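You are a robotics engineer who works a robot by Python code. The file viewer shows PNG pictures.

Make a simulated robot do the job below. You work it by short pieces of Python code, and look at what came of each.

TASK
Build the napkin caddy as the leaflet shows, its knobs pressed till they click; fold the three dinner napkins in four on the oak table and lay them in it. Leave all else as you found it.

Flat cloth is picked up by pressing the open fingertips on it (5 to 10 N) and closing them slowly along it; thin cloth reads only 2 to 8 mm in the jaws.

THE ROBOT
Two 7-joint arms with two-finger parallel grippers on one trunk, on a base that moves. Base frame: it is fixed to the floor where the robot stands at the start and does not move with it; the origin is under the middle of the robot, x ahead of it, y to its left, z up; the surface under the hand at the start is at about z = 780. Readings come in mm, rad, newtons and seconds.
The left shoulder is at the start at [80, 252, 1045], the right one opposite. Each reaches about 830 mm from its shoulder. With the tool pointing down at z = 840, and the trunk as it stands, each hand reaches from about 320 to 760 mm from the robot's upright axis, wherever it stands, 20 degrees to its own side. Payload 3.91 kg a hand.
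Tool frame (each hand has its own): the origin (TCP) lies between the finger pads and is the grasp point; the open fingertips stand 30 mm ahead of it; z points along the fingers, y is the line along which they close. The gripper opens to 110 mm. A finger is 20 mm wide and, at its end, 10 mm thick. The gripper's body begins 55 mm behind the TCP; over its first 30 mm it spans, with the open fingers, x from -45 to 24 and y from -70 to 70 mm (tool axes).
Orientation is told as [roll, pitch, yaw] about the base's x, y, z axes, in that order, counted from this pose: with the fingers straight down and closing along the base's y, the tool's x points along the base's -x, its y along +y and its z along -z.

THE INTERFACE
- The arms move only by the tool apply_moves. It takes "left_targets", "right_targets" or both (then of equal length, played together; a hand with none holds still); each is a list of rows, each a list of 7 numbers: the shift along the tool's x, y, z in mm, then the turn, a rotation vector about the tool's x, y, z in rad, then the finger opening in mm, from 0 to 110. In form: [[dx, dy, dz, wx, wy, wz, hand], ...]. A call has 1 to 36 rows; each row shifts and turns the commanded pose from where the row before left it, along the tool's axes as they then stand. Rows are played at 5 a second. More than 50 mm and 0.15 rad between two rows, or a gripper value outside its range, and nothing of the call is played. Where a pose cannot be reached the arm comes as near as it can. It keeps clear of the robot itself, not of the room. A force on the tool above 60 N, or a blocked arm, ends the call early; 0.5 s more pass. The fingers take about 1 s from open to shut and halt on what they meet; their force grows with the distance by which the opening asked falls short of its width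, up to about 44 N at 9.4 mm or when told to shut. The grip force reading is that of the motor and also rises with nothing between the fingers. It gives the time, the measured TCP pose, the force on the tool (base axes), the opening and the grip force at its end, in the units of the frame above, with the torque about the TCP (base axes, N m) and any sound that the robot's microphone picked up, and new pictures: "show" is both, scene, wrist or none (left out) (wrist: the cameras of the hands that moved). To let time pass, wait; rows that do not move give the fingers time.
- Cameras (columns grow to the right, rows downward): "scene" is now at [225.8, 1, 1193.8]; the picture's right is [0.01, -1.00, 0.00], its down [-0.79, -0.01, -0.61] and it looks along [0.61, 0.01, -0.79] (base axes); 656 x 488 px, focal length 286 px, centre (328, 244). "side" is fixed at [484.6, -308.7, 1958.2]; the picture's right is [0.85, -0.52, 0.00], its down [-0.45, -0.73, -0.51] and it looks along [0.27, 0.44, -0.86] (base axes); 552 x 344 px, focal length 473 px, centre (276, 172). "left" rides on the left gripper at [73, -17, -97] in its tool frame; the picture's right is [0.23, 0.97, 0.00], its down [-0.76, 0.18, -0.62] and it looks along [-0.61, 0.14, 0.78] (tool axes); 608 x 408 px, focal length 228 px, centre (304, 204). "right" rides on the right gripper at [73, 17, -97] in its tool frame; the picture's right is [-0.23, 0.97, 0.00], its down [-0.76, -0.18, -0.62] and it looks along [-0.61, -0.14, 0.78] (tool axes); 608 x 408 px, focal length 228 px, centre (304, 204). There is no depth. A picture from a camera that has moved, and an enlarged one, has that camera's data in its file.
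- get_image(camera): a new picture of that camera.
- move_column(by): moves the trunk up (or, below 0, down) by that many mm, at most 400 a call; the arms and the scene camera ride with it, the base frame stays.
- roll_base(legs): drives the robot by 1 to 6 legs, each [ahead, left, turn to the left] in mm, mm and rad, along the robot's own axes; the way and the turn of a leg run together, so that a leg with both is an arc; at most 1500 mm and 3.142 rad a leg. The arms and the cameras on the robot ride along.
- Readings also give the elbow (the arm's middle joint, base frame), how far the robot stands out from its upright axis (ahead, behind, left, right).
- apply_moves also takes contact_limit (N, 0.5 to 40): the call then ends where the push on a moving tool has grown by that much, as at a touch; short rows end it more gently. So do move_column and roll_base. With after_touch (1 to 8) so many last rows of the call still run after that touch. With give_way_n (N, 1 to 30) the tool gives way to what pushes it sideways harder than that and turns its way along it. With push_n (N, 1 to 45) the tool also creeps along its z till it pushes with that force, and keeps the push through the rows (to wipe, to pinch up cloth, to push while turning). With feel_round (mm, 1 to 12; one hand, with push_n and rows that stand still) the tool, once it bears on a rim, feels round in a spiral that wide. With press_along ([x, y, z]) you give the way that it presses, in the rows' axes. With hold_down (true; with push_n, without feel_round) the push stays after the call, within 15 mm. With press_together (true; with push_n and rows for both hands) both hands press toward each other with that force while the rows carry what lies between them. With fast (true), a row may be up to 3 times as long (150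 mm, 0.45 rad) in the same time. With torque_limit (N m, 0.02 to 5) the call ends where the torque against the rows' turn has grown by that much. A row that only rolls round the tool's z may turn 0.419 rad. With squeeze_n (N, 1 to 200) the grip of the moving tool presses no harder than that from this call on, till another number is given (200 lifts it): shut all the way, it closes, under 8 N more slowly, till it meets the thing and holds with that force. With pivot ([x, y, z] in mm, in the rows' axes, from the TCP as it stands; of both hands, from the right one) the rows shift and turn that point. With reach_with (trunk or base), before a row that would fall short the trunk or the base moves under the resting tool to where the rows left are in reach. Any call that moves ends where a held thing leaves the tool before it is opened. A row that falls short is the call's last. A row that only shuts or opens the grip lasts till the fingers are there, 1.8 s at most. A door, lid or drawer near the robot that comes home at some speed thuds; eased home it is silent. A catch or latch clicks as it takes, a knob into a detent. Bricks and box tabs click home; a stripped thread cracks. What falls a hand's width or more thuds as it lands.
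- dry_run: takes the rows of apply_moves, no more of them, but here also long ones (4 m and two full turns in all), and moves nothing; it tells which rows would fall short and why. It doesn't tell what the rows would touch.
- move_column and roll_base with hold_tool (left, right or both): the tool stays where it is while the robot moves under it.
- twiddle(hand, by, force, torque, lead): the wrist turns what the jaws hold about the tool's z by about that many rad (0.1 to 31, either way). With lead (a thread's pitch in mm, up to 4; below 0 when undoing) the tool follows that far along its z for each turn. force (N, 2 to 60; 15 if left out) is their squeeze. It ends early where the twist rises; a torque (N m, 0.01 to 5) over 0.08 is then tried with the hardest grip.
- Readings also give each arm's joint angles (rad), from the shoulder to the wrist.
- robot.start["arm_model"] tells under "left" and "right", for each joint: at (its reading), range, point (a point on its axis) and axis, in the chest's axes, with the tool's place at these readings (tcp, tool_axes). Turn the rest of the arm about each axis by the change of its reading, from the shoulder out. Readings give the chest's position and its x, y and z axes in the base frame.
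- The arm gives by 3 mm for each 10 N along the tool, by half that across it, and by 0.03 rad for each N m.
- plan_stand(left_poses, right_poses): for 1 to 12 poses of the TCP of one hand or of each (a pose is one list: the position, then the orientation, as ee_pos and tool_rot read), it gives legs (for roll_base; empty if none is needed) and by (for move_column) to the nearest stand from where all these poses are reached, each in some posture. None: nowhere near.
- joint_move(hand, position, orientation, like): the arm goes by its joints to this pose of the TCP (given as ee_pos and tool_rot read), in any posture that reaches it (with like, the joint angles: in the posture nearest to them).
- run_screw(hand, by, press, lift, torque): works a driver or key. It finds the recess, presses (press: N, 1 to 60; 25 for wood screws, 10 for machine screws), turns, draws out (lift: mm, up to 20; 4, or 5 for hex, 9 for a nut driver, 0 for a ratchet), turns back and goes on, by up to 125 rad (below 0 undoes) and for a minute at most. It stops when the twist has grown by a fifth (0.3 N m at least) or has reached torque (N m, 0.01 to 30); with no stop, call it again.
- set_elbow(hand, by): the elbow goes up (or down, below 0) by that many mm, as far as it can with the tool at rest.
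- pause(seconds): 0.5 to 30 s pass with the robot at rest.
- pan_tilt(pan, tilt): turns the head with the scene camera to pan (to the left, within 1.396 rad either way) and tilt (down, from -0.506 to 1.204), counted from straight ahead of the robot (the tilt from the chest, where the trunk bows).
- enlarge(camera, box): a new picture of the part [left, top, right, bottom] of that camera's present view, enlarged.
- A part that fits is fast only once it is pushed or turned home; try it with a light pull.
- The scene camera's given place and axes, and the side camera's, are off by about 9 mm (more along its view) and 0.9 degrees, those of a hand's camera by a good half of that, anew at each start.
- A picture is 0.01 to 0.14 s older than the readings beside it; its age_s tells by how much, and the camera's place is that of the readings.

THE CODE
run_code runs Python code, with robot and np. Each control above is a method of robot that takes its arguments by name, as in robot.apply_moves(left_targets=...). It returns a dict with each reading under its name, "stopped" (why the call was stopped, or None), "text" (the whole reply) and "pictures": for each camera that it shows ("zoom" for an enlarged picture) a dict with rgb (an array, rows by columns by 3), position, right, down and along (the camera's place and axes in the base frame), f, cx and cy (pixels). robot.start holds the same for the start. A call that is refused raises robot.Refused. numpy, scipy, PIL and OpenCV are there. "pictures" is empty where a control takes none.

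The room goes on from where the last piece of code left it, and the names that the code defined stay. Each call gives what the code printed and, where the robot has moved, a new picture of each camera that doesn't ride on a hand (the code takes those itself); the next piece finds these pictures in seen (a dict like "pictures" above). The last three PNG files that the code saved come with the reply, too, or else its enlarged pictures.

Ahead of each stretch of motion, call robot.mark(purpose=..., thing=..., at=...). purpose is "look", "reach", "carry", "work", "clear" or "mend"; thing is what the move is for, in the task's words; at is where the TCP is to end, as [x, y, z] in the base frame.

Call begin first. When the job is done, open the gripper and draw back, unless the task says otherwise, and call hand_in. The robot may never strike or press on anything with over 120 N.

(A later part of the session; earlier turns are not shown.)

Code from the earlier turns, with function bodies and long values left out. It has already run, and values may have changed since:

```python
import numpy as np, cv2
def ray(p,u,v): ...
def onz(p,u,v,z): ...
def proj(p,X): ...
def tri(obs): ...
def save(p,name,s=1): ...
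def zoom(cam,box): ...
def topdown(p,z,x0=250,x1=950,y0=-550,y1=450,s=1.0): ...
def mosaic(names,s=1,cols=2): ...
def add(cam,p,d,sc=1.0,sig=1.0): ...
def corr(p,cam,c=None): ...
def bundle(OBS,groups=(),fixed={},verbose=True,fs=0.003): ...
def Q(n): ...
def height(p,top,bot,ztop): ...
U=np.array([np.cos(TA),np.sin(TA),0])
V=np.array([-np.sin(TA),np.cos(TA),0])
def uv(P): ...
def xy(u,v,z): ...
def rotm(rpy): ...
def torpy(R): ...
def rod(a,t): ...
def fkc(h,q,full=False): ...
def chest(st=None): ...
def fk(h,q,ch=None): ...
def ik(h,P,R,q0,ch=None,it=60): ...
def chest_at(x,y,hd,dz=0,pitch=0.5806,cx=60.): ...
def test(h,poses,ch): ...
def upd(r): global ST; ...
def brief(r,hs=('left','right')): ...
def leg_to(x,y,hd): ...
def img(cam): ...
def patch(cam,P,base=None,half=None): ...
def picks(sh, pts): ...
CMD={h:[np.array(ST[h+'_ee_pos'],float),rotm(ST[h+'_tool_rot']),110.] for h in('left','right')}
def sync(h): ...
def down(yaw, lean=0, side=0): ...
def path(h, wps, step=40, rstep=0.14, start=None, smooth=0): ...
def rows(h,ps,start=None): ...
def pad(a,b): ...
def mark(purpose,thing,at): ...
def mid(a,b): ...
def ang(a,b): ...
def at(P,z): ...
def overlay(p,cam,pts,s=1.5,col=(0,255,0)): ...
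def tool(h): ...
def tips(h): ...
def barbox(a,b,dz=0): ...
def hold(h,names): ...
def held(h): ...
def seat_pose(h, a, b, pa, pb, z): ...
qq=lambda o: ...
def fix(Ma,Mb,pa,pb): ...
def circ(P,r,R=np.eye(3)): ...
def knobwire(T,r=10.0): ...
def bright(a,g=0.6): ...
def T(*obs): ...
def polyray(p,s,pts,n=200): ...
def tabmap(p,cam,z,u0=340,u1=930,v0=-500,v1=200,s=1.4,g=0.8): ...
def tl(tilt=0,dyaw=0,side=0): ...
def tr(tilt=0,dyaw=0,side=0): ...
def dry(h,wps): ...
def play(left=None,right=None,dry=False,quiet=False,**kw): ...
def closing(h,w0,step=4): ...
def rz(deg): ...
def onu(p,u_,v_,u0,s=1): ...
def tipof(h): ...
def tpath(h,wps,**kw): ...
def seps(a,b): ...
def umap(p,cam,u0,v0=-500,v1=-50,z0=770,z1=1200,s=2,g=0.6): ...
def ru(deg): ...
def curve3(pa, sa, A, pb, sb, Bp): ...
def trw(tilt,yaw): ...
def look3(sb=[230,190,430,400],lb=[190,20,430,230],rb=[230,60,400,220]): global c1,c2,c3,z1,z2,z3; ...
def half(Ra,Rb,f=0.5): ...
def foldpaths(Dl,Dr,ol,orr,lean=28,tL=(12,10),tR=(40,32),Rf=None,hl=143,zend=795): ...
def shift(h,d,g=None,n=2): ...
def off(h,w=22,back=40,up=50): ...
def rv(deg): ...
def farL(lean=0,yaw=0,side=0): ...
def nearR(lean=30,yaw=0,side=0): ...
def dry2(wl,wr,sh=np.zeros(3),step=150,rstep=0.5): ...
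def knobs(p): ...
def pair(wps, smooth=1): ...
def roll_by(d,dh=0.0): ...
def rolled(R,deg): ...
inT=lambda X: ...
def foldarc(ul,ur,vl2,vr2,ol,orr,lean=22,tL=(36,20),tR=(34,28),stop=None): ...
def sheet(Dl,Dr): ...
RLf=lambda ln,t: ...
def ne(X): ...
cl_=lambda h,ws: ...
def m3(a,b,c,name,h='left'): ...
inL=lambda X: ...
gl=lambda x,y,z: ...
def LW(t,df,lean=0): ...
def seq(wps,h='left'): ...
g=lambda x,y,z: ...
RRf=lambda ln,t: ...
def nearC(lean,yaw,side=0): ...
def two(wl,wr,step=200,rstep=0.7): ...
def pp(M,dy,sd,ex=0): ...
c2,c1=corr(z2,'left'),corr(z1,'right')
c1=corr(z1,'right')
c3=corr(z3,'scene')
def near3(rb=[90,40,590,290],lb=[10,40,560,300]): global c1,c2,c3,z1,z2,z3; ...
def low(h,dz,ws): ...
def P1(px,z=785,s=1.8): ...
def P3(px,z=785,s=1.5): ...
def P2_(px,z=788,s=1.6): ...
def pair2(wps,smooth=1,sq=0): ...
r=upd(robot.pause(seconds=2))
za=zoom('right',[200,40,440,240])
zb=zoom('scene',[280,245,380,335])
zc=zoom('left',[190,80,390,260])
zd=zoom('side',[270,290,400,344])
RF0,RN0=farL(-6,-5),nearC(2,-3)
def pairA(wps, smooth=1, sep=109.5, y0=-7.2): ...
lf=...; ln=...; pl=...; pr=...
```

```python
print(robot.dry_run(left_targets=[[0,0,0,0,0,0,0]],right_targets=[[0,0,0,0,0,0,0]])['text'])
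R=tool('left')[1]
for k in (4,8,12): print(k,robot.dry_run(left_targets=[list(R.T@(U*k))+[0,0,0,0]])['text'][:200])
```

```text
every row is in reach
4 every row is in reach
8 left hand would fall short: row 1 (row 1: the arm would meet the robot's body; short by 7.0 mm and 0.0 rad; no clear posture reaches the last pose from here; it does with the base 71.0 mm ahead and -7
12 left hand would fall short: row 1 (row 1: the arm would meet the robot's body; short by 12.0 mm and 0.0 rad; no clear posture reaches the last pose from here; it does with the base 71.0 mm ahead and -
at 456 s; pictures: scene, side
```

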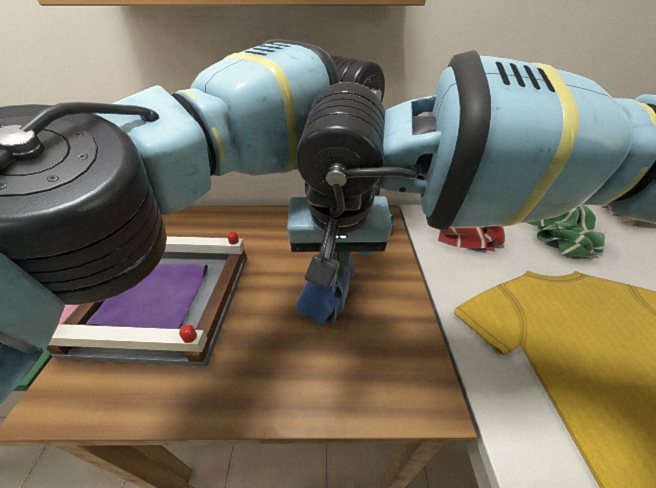

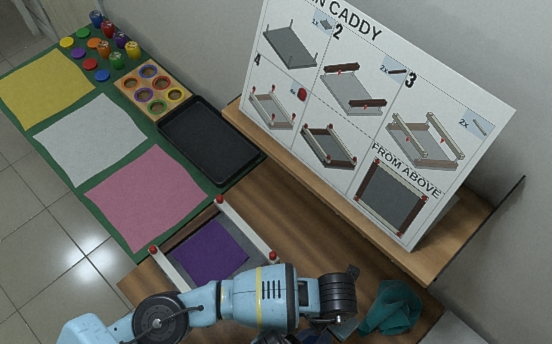

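```python
sync('left'); sync('right')
pl,pr=pairA([(xy(575,-293,908),-3,0,2,6,3)],smooth=0)
r=play(pl,pr,dry=True)
if 'every row' in r['text']:
    mark('work','blue napkin',pr[-1][0])
    r=play(pl,pr)
    for h in ('left','right'):
        P,R=tool(h); print(h,uv(P+30*R[:,2]).round(1),uv(tipof(h)).round(1))
    za=zoom('right',[200,40,440,240]); save(bright(za,0.5),'a.png',1.5); ca=corr(za,'right')
    zb=zoom('scene',[280,245,380,345]); save(bright(zb,0.45),'b.png',1.5); cb=corr(zb,'scene')
    zc=zoom('left',[190,80,390,260]); save(bright(zc,0.55),'c.png',1.5); cc=corr(zc,'left')
```

```text
3 rows every row is in reach
t 456.9 stopped: None
left [679.7, -156.0, 938.9] [-0.002, -0.073, -2.946] F [0.0, 0.2, -0.3] T [-0.03, 0.04, 0.0] w 2.7 gf 43.7 q [ 2.37 -0.16 -1.79  0.63 -1.19  1.65  0.75]
right [565.6, -174.9, 937.7] [0.007, -0.138, 0.23] F [0.5, -0.1, 0.3] T [0.01, 0.04, -0.01] w 2.7 gf 43.7 q [ 2.36  0.28 -1.59  1.68 -1.5   1.56 -1.75]
{"left joints allow a turn about the tool's z of": [3.665, -1.92], "right joints allow a turn about the tool's z of": [1.571, -1.222]}
left [ 629.5 -295.5  909. ] [ 629.2 -295.8  908. ]
right [ 520.2 -289.7  908. ] [ 520.8 -290.2  908. ]
at 457 s; pictures: scene, side, a.png, b.png, c.png
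```

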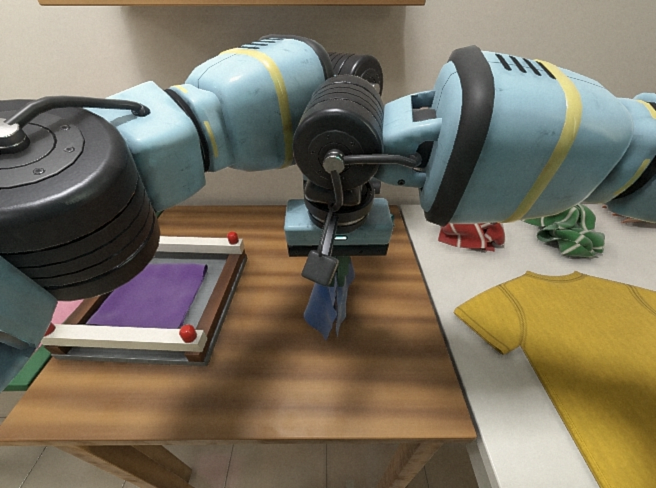

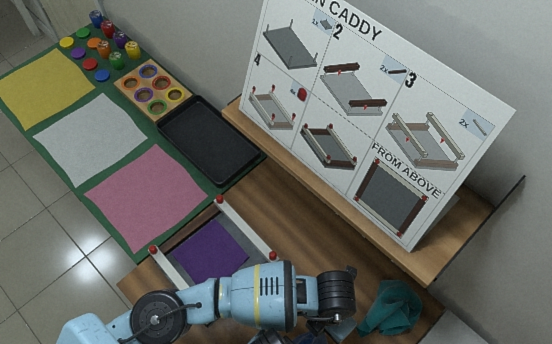

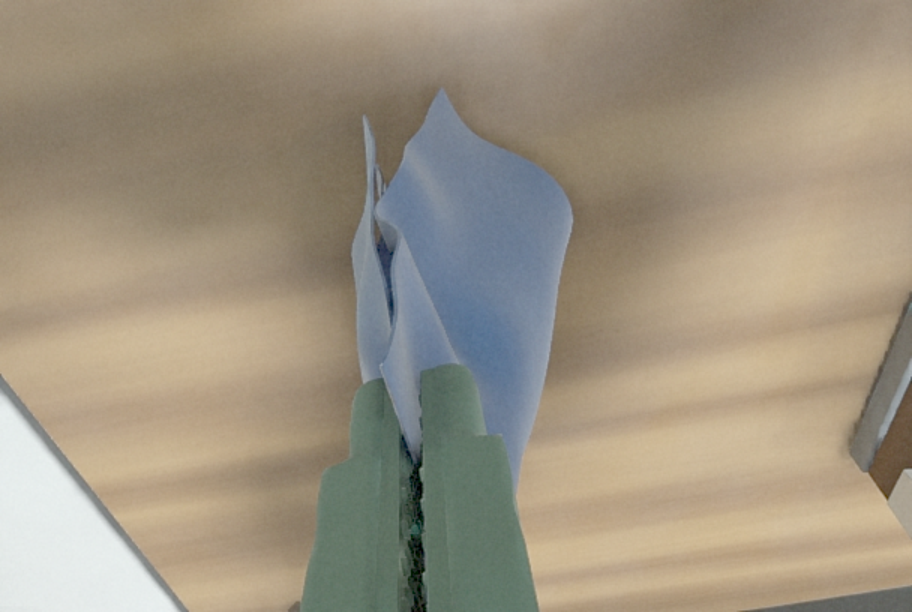

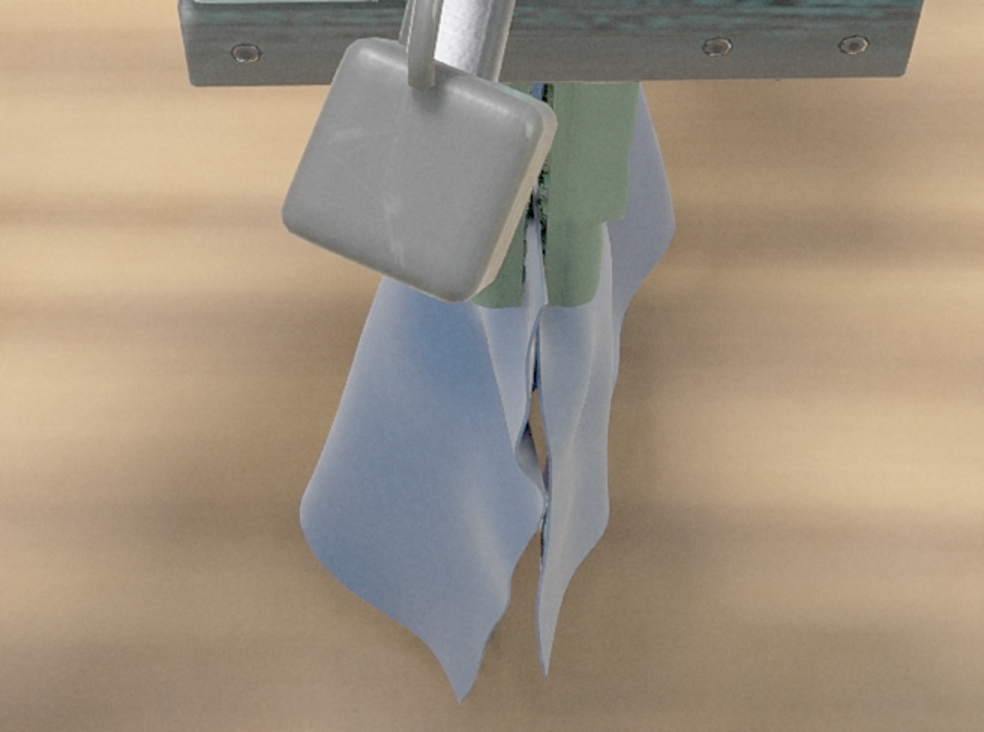

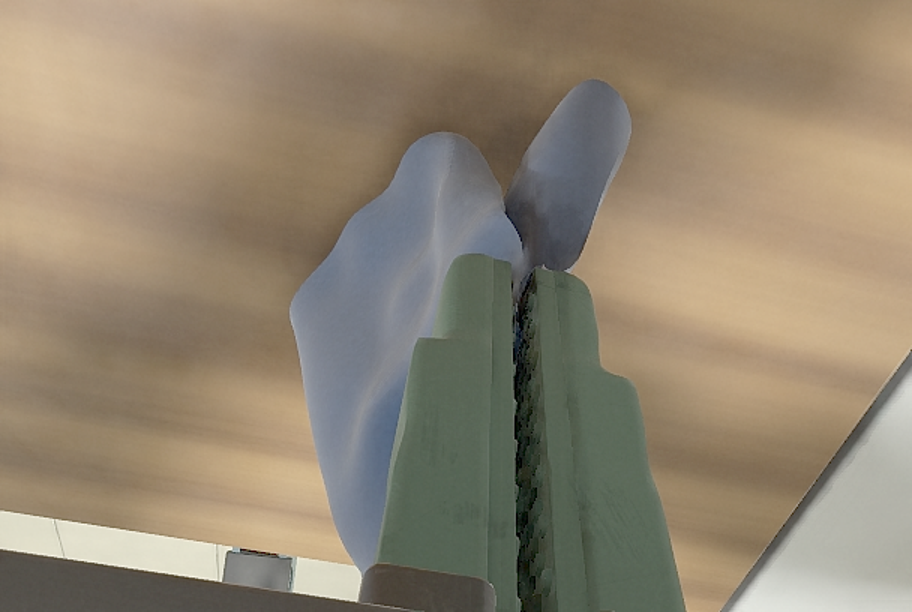

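```python
pl,pr=pairA([(xy(575,-268,893),-3,0,2,6,2),(xy(575,-229,868),-3,-1,2,6,2),(xy(575,-193,835),-3,-3,2,6,3),(xy(575,-162,804),-3,-5,2,6,3)])
r=play(pl,pr,dry=True)
if 'every row' in r['text']:
    mark('work','blue napkin',pr[-1][0])
    r=play(pl,pr)
    za=zoom('right',[60,40,440,290]); save(bright(za,0.5),'a.png',1.5); ca=corr(za,'right')
    zb=zoom('scene',[200,250,380,380]); save(bright(zb,0.45),'b.png',1.5); cb=corr(zb,'scene')
    zc=zoom('left',[190,80,560,300]); save(bright(zc,0.55),'c.png',1.5); cc=corr(zc,'left')
```

```text
10 rows every row is in reach
t 459.6 stopped: None
left [650.4, -25.6, 834.2] [0.082, -0.064, -2.953] F [-0.5, -0.3, 0.1] T [0.03, 0.0, 0.0] w 2.7 gf 44.3 q [ 2.26  0.3  -1.86  1.15 -1.26  1.37  0.76]
right [537.2, -44.2, 833.6] [-0.077, -0.141, 0.244] F [0.4, 0.0, 0.0] T [0.03, -0.01, -0.02] w 2.4 gf 44.2 q [ 2.2  -0.17 -1.72  1.24 -1.63  1.49 -1.74]
{"left joints allow a turn about the tool's z of": [3.665, -2.269], "right joints allow a turn about the tool's z of": [4.712, -1.222]}
at 460 s; pictures: scene, side, a.png, b.png, c.png
```

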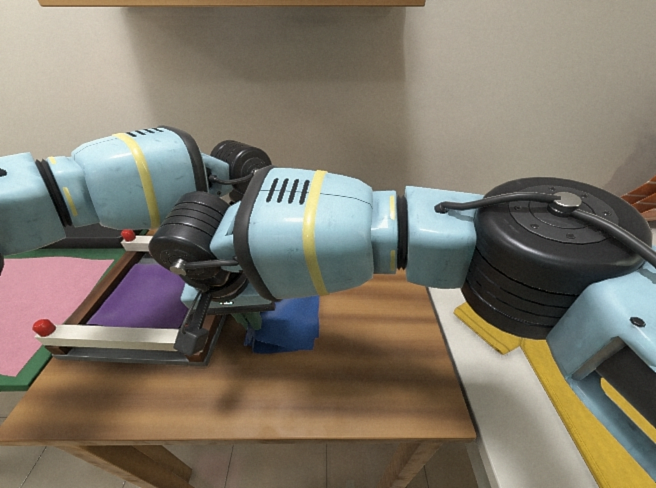

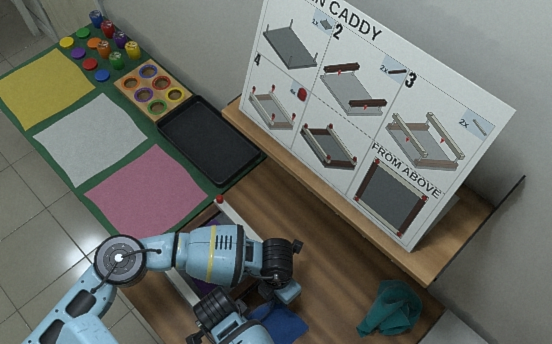

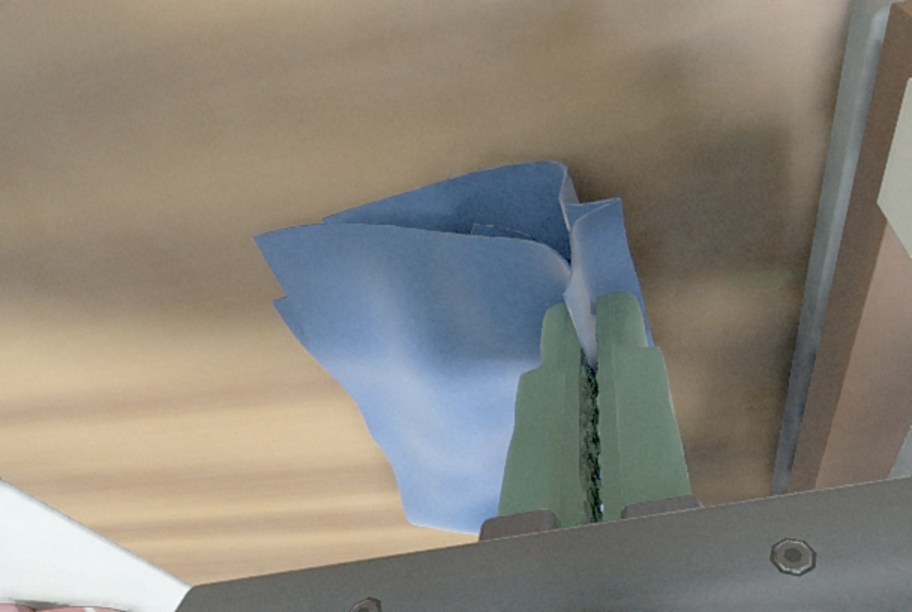

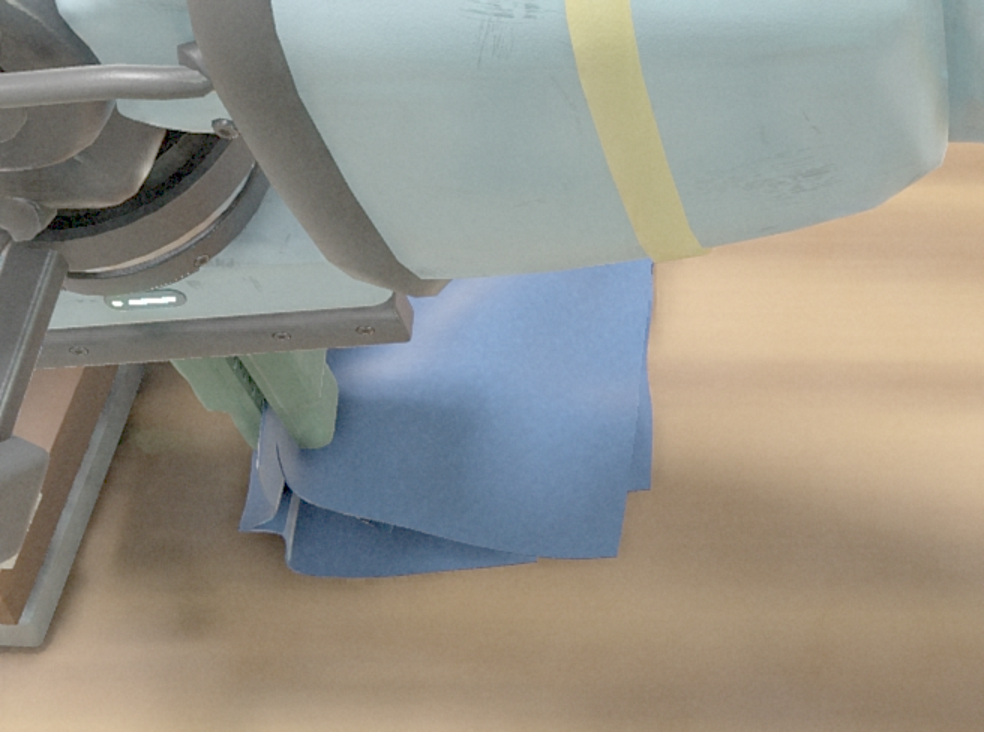

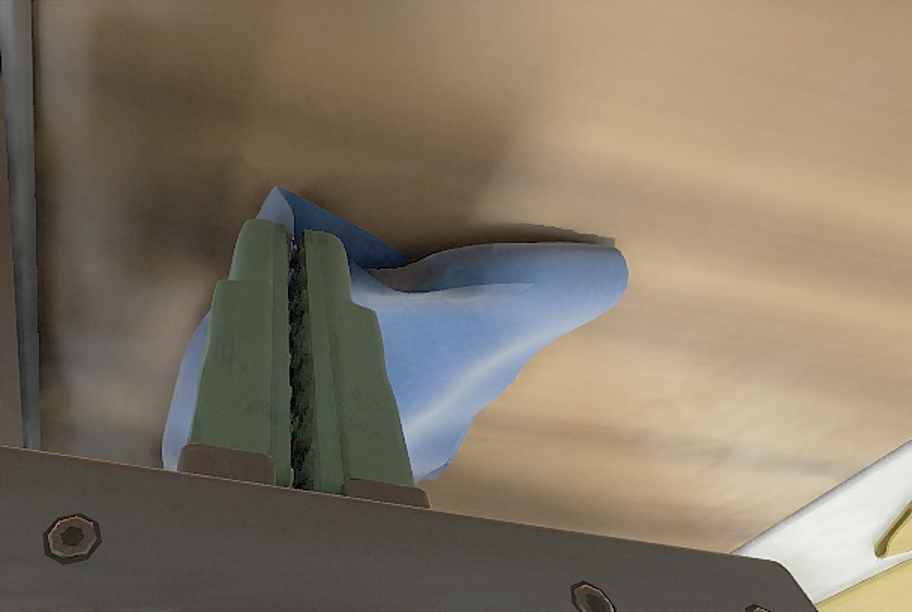

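```python
za=zoom('right',[190,100,350,205]); save(bright(za,0.5),'a.png',1.7); ca=corr(za,'right')
zb=zoom('scene',[238,320,328,365]); save(bright(zb,0.45),'b.png',1.6); cb=corr(zb,'scene')
zc=zoom('side',[230,285,330,344]); save(bright(zc,0.55),'c.png',1.5)
```

```text
at 460 s; pictures: a.png, b.png, c.png
```

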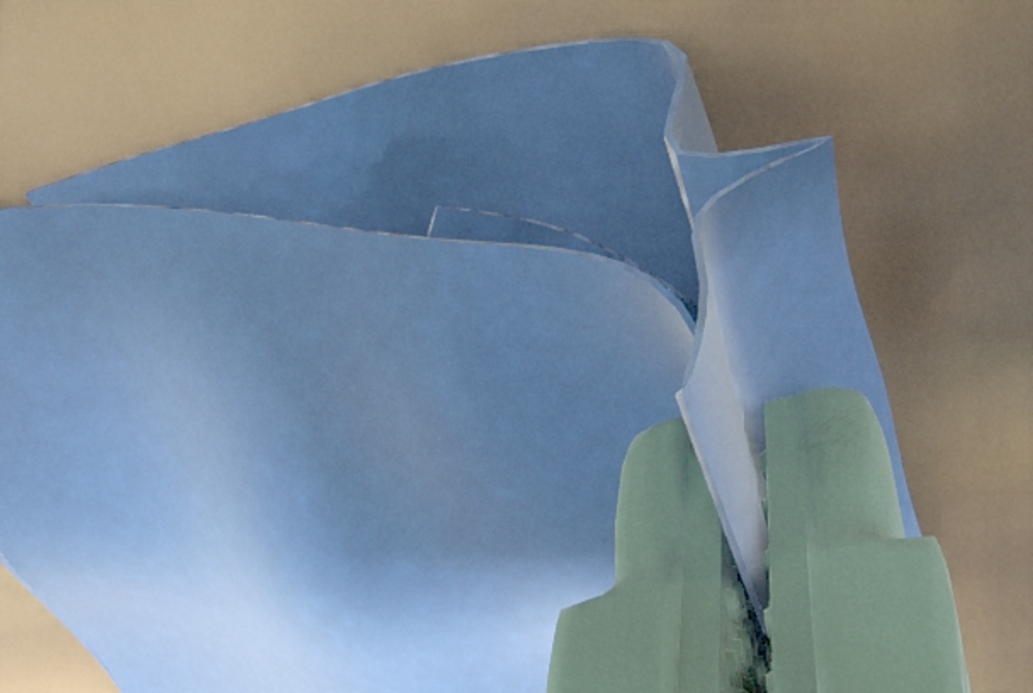

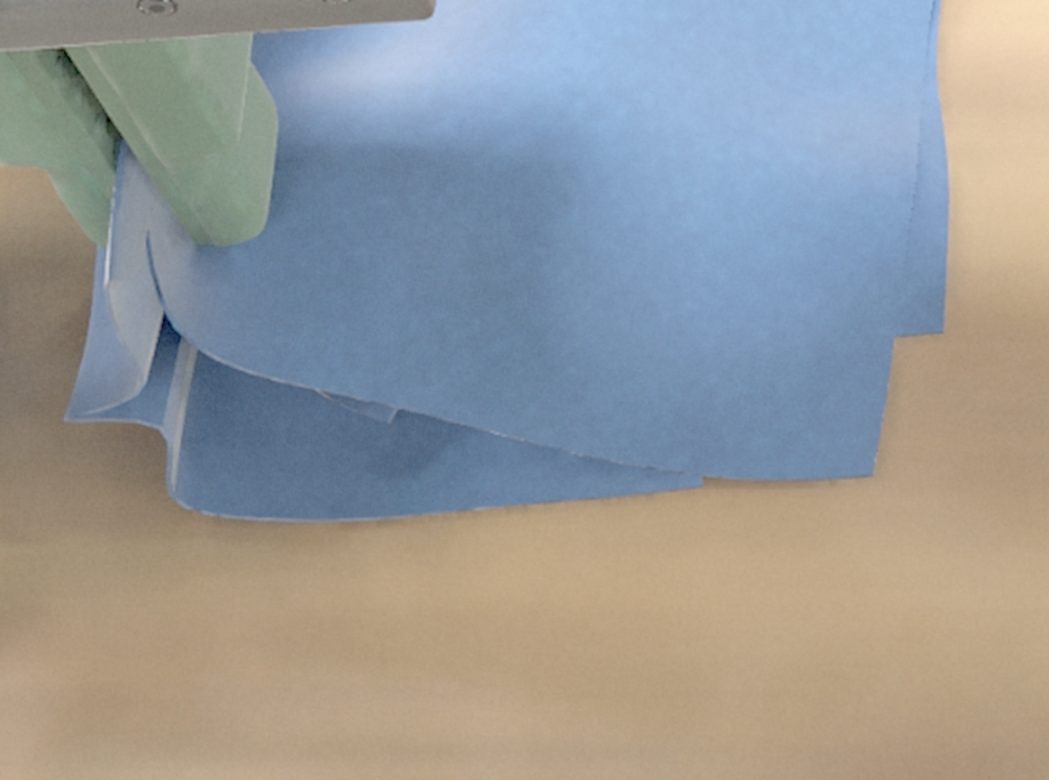

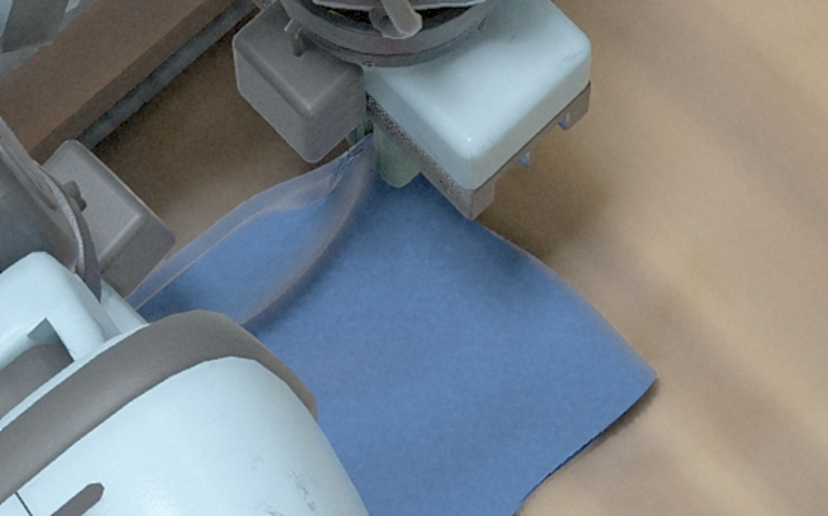

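```python
for nm_,p in (('top',(873,476)),('2nd',(944,331)),('3rd',(392,421)),('bottom',(703,486)),('bend',(175,500)),('slack',(66,420))):
    print(nm_,uv(onz(cb,p[0]/1.6,p[1]/1.6,787)).round(0))
print('3rd R',uv(onz(ca,437/1.7,208/1.7,787)).round(0),'bottom R',uv(onz(ca,28/1.7,194/1.7,785)).round(0))
cc=corr(zc,'side'); print('far top',uv(onz(cc,657/1.5,378/1.5,792)).round(0))
print(tri([(ca,437/1.7,208/1.7),(cb,392/1.6,421/1.6)]), uv(tri([(ca,437/1.7,208/1.7),(cb,392/1.6,421/1.6)])[0]))
print(uv(tipof('left')),uv(tipof('right')))
```

```text
top [ 486. -251.  787.]
2nd [ 508. -260.  787.]
3rd [ 494. -184.  787.]
bottom [ 484. -228.  787.]
bend [ 482. -156.  787.]
slack [ 494. -139.  787.]
3rd R [ 495. -182.  787.] bottom R [ 486. -223.  785.]
far top [ 637. -262.  792.]
(array([523.681, -74.5  , 783.502]), [np.float64(0.2079107209220014), np.float64(0.2079107209219459)]) [ 496.27  -183.052  783.502]
[ 629.176 -164.839  804.   ] [ 520.824 -159.161  804.   ]
at 460 s; pictures: none, as the robot has not moved
```

```python
tl_,tq=tipof('left'),tipof('right'); RL_,RQ=CMD['left'][1],CMD['right'][1]
RLw=tl(95); RQh=tr(2)
wl=[(tl_+[0,0,2],None,24,-2),(tl_+[0,0,50]+U*8+V*8,None,24,-2),(xy(630,-90,930),half(RL_,RLw,0.15),30,-3),(xy(570,-70,975),half(RL_,RLw,0.55),36,-7),(xy(490,-140,965),RLw,40,-8)]
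wr=[(tq,None,0,-2),(tq+[0,0,4],None,0,-2),(xy(510,-205,880),half(RQ,RQh,0.1),0,-3),(xy(495,-275,1010),half(RQ,RQh,0.55),0,-7),(xy(490,-290,1060),RQh,0,-8)]
pl=tpath('left',wl,smooth=1,rstep=0.145); pr=tpath('right',wr,smooth=1,rstep=0.145); print(len(pl),len(pr))
r=play(pl,pr,dry=True)
```

```text
22 22
22 rows every row is in reach
at 460 s; pictures: scene, side
```

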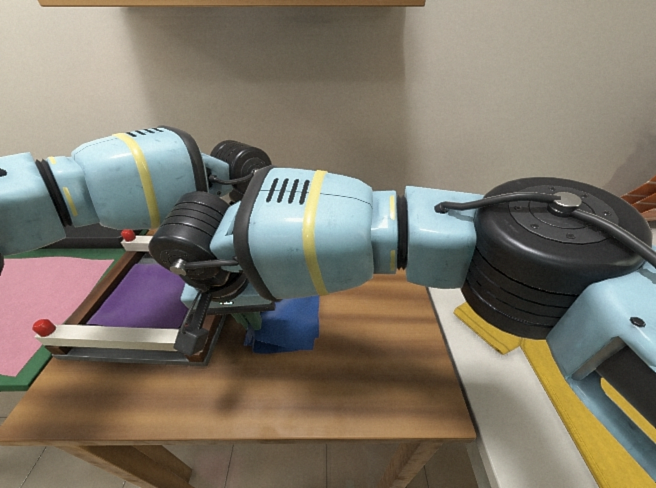

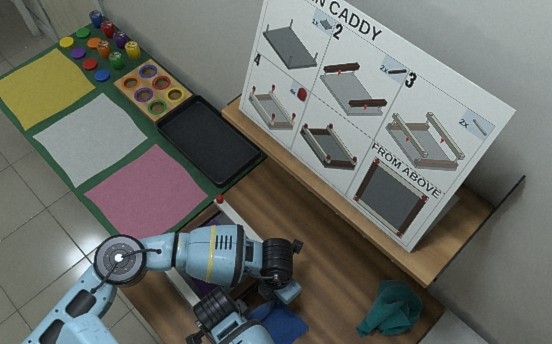

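```python
mark('mend','blue napkin',pr[-1][0])
r=play(pl,pr)
r=upd(robot.pause(seconds=2))
look3([240,100,440,330],[190,20,430,230],[180,20,440,260])
```

```text
t 465.2 stopped: None
left [503.3, -5.1, 963.7] [3.108, 1.484, -1.394] F [0.1, 0.0, -0.4] T [-0.05, 0.01, 0.01] w 39.4 gf 0.0 q [ 1.49  1.07 -1.03  1.87 -0.22  0.87 -1.6 ]
right [540.6, -180.7, 1089.8] [0.0, 0.033, -1.356] F [0.1, 0.2, -0.4] T [-0.03, 0.02, 0.04] w 2.4 gf 43.9 q [ 2.62  0.24 -1.5   1.46 -1.11  1.76 -0.28]
{"left joints allow a turn about the tool's z of": [2.094, -5.411], "right joints allow a turn about the tool's z of": [3.491, -2.793]}
at 467 s; pictures: scene, side, a.png, b.png, c.png
```

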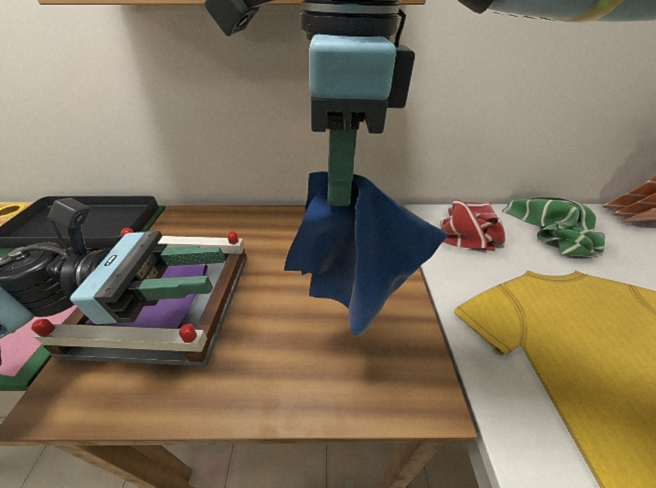

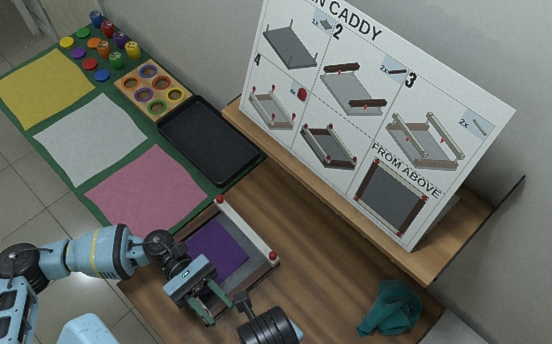

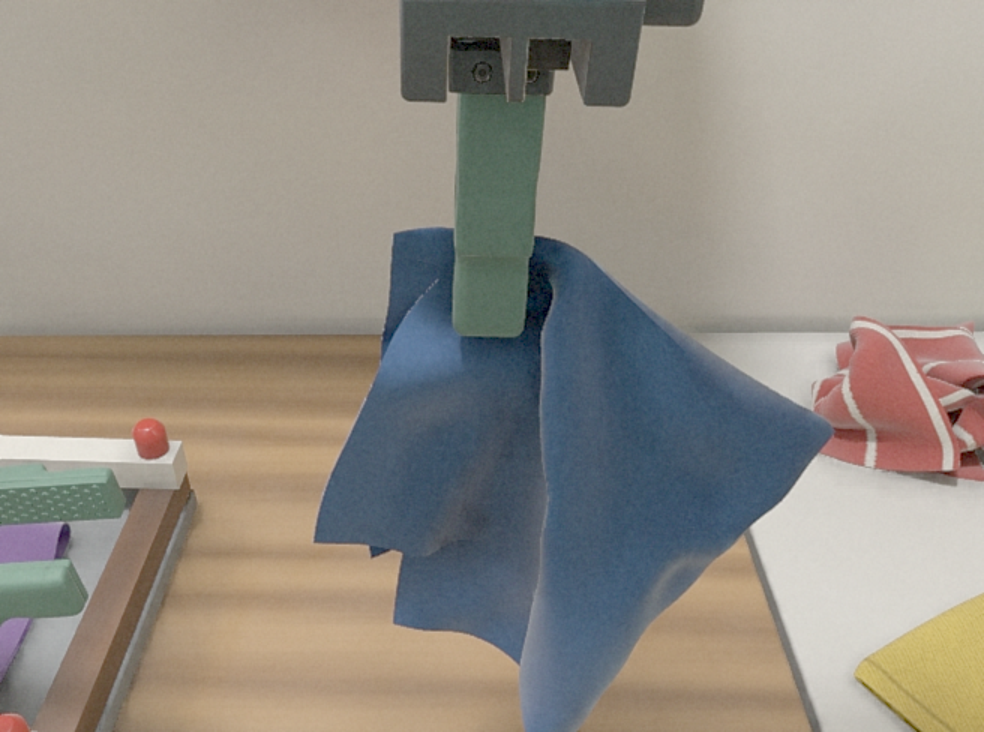

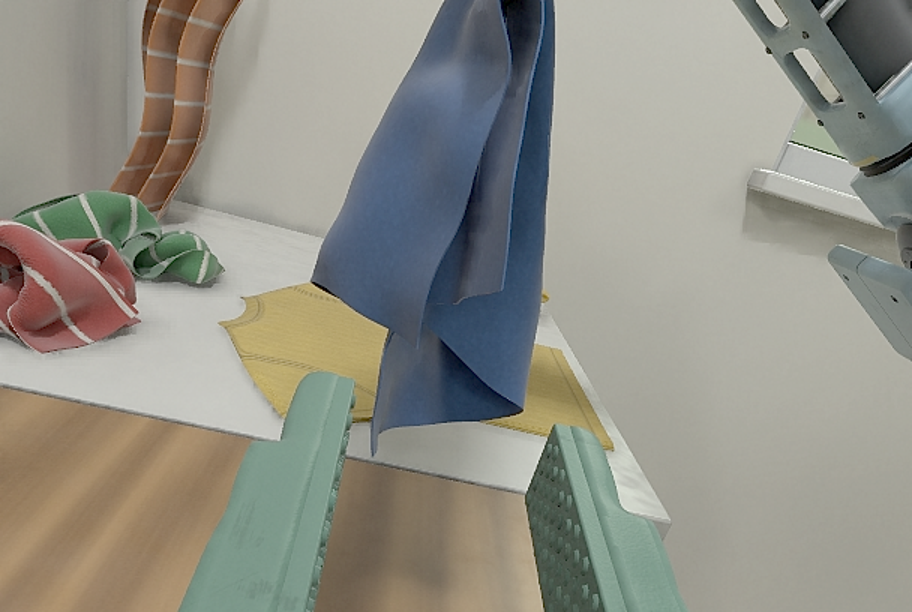

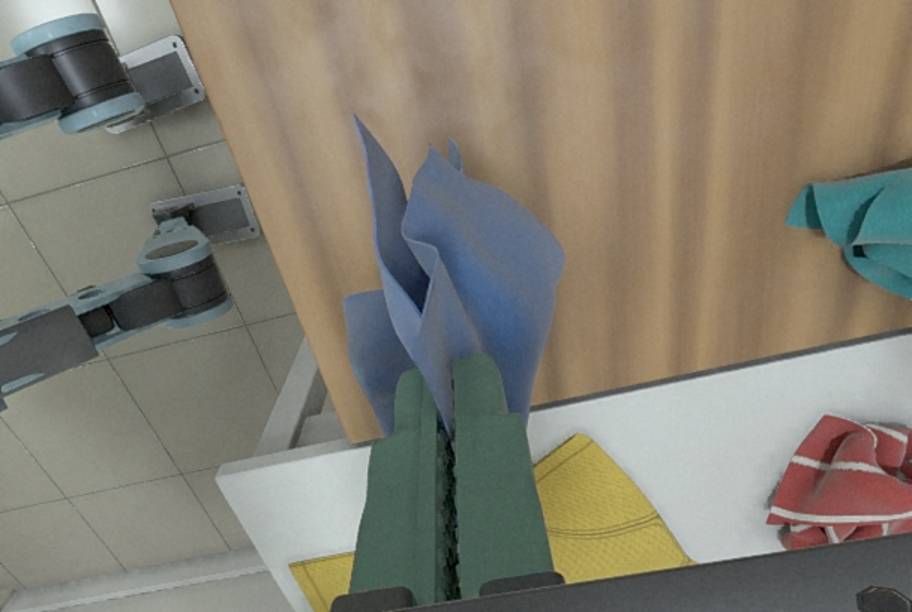

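```python
def t3(a,b,c,name):
    o=[(c3,1.5,*a) if a else None,(c2,1.5,*b) if b else None,(c1,1.5,*c) if c else None]; out=[]; Xs=[]
    for i,j in((0,1),(0,2),(1,2)):
        if o[i] and o[j]:
            X,e=tri([(p,(u+.5)/s,(v+.5)/s) for p,s,u,v in(o[i],o[j])]); out.append(('sl','sr','lr')[i+j-1]+str(uv(X).round(1))+'e%.1f'%e[0]); Xs.append(X)
    print(name,*out); return Xs
KA=t3((315,541),(503,291),(354,113),'near corner')
KB=t3((371,557),(417,348),(432,145),'outer-left')
KC=t3((395,624),(373,456),(452,140),'low')
print('edge up'); e_=curve3(c3,1.5,[(322,510),(336,465),(355,425),(380,365)],c2,1.5,[(503,291),(507,250),(514,190),(525,120),(537,60),(545,0)])
print('edge bottom'); e_=curve3(c3,1.5,[(340,543),(368,545),(400,552),(420,556)],c2,1.5,[(503,291),(480,294),(465,298),(456,303),(430,303)])
print(uv(tipof('left')),uv(tipof('right')))
```

```text
near corner sl[ 472.9 -226.6  981.4]e0.6 sr[ 476.9 -229.8  977.6]e4.2 lr[ 475.2 -233.3  980.1]e3.0
outer-left sl[ 493.3 -243.2  952.3]e1.1 sr[ 497.2 -247.2  948.4]e4.9 lr[ 496.  -251.6  950.4]e2.5
low sl[ 499.9 -250.3  903.9]e1.3 sr[ 504.  -254.   898.8]e4.6 lr[ 502.8 -258.2  900.9]e2.3
edge up
(322, 510) [ 475. -230.  993.] 0.0
(336, 465) [ 478. -236. 1012.] 0.0
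(355, 425) [ 479. -243. 1028.] 0.0
(380, 365) [ 480. -252. 1050.] 0.0
edge bottom
(340, 543) [ 473. -235.  980.] 0.0
(368, 545) [ 475. -244.  977.] 0.0
(400, 552) [ 474. -256.  974.] 0.0
(420, 556) [ 474. -263.  972.] 0.0
[ 490. -140.  965.] [ 490. -290. 1060.]
at 467 s; pictures: none, as the robot has not moved
```

```python
print('outer-left edge'); e_=curve3(c2,1.5,[(425,310),(437,268),(465,205),(482,150),(503,100)],c1,1.5,[(432,145),(415,175),(403,228),(432,246),(430,290)])
K=KA[0]; Rg=tl(95); Gt=K+19*Rg[:,2]+9*Rg[:,0]+U*0.5
pl=tpath('left',[(Gt-34*Rg[:,2],Rg,26,-4)])
r=play(pl,dry=True)
mark('mend','blue napkin',pl[-1][0]); r=play(pl)
look3([250,200,370,310],[240,90,400,240],[230,60,380,200])
```

```text
outer-left edge
(425, 310) [ 494. -255.  964.] 0.0
(437, 268) [ 491. -282.  973.] 0.0
(465, 205) [ 488. -262.  999.] 0.0
(482, 150) [ 488. -262. 1015.] 0.7
(503, 100) [ 487. -258. 1030.] 2.7
4 rows every row is in reach
t 468.6 stopped: None
left [501.4, -77.7, 987.1] [3.103, 1.482, -1.4] F [0.0, -0.2, -0.3] T [-0.04, 0.0, 0.03] w 25.5 gf 0.0 q [ 1.56  0.96 -1.08  2.   -0.32  0.64 -1.48]
{"left joints allow a turn about the tool's z of": [2.269, -5.585]}
at 469 s; pictures: scene, side, a.png, b.png, c.png
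```

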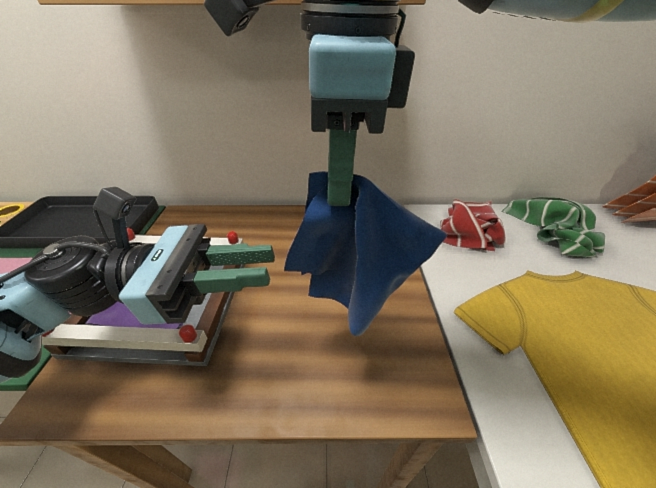

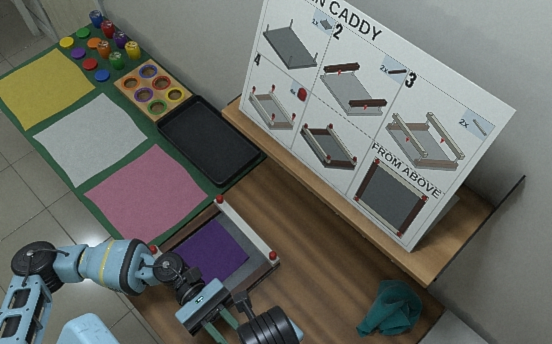

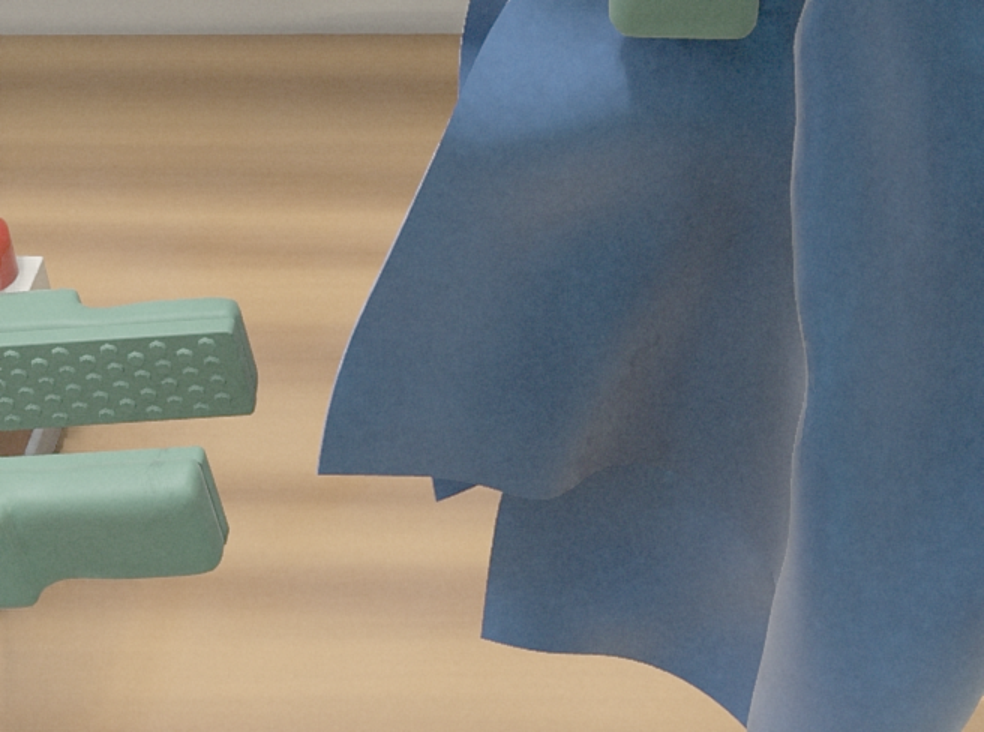

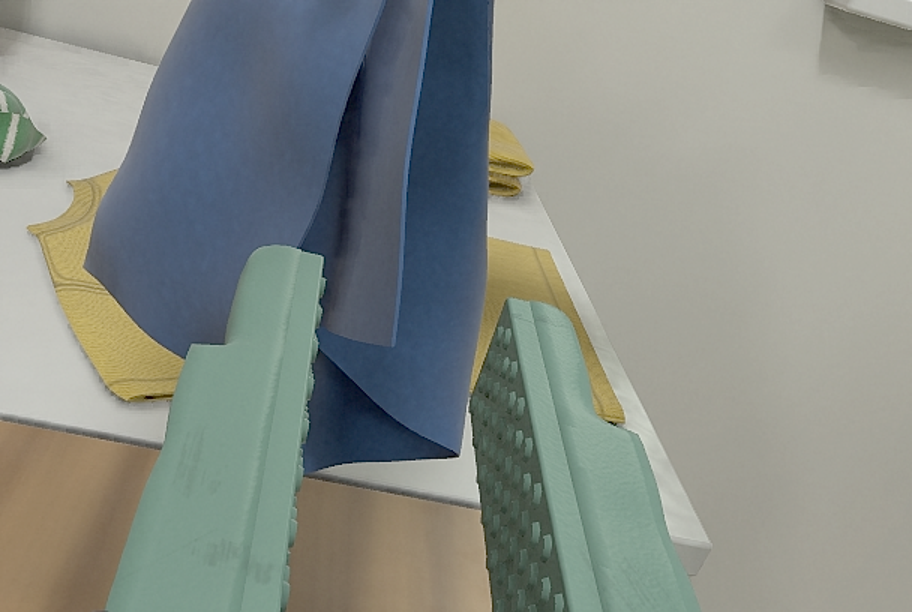

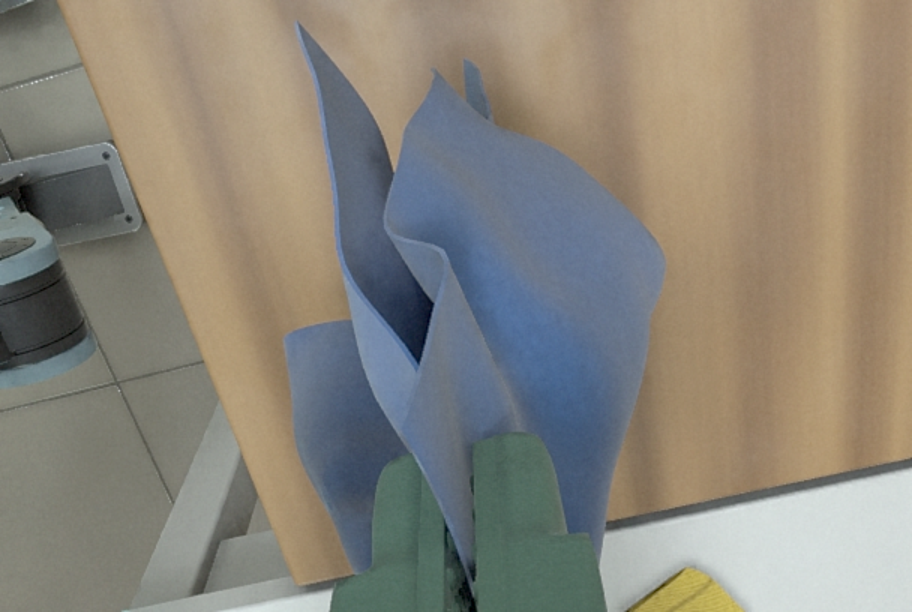

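```python
m3((318,473),(395,346),None,'corner')
m3((236,301),(324,256),None,'far finger top inner')
m3((205,448),(508,298),None,'near finger top inner')
m3((228,535),(470,402),None,'near finger bottom inner')
m3((362,320),(406,200),None,'edge')
```

```text
corner sl[-9.8  2.  14. ]e0.7
far finger top inner sl[ 11.6 -15.    1.4]e1.6
near finger top inner sl[ 9.5 14.3  1.4]e0.7
near finger bottom inner sl[-9.7 14.5  1. ]e1.1
edge sl[14.1 -3.7 23.9]e2.5
at 469 s; pictures: none, as the robot has not moved
```

```python
Rg=CMD['left'][1]; Gt=tipof('left')+33*Rg[:,2]
pl=tpath('left',[(Gt,Rg,26,-3),(Gt,Rg,12,-1),(Gt,Rg,0,-2)])
mark('mend','blue napkin',pl[-1][0]); r=play(pl)
look3([250,200,370,310],[240,90,400,240],[230,60,380,200])
```

```text
t 470.7 stopped: None
left [508.3, -109.8, 989.6] [3.107, 1.482, -1.398] F [0.3, 0.0, 0.1] T [0.0, 0.01, -0.02] w 1.7 gf 43.7 q [ 1.62  0.9  -1.14  2.01 -0.34  0.55 -1.46]
{'left_mean force': [0.13, -0.05, -0.02], 'right_mean force': [0.09, -0.05, -0.21], "left joints allow a turn about the tool's z of": [2.269, -5.585]}
at 471 s; pictures: scene, side, a.png, b.png, c.png
```

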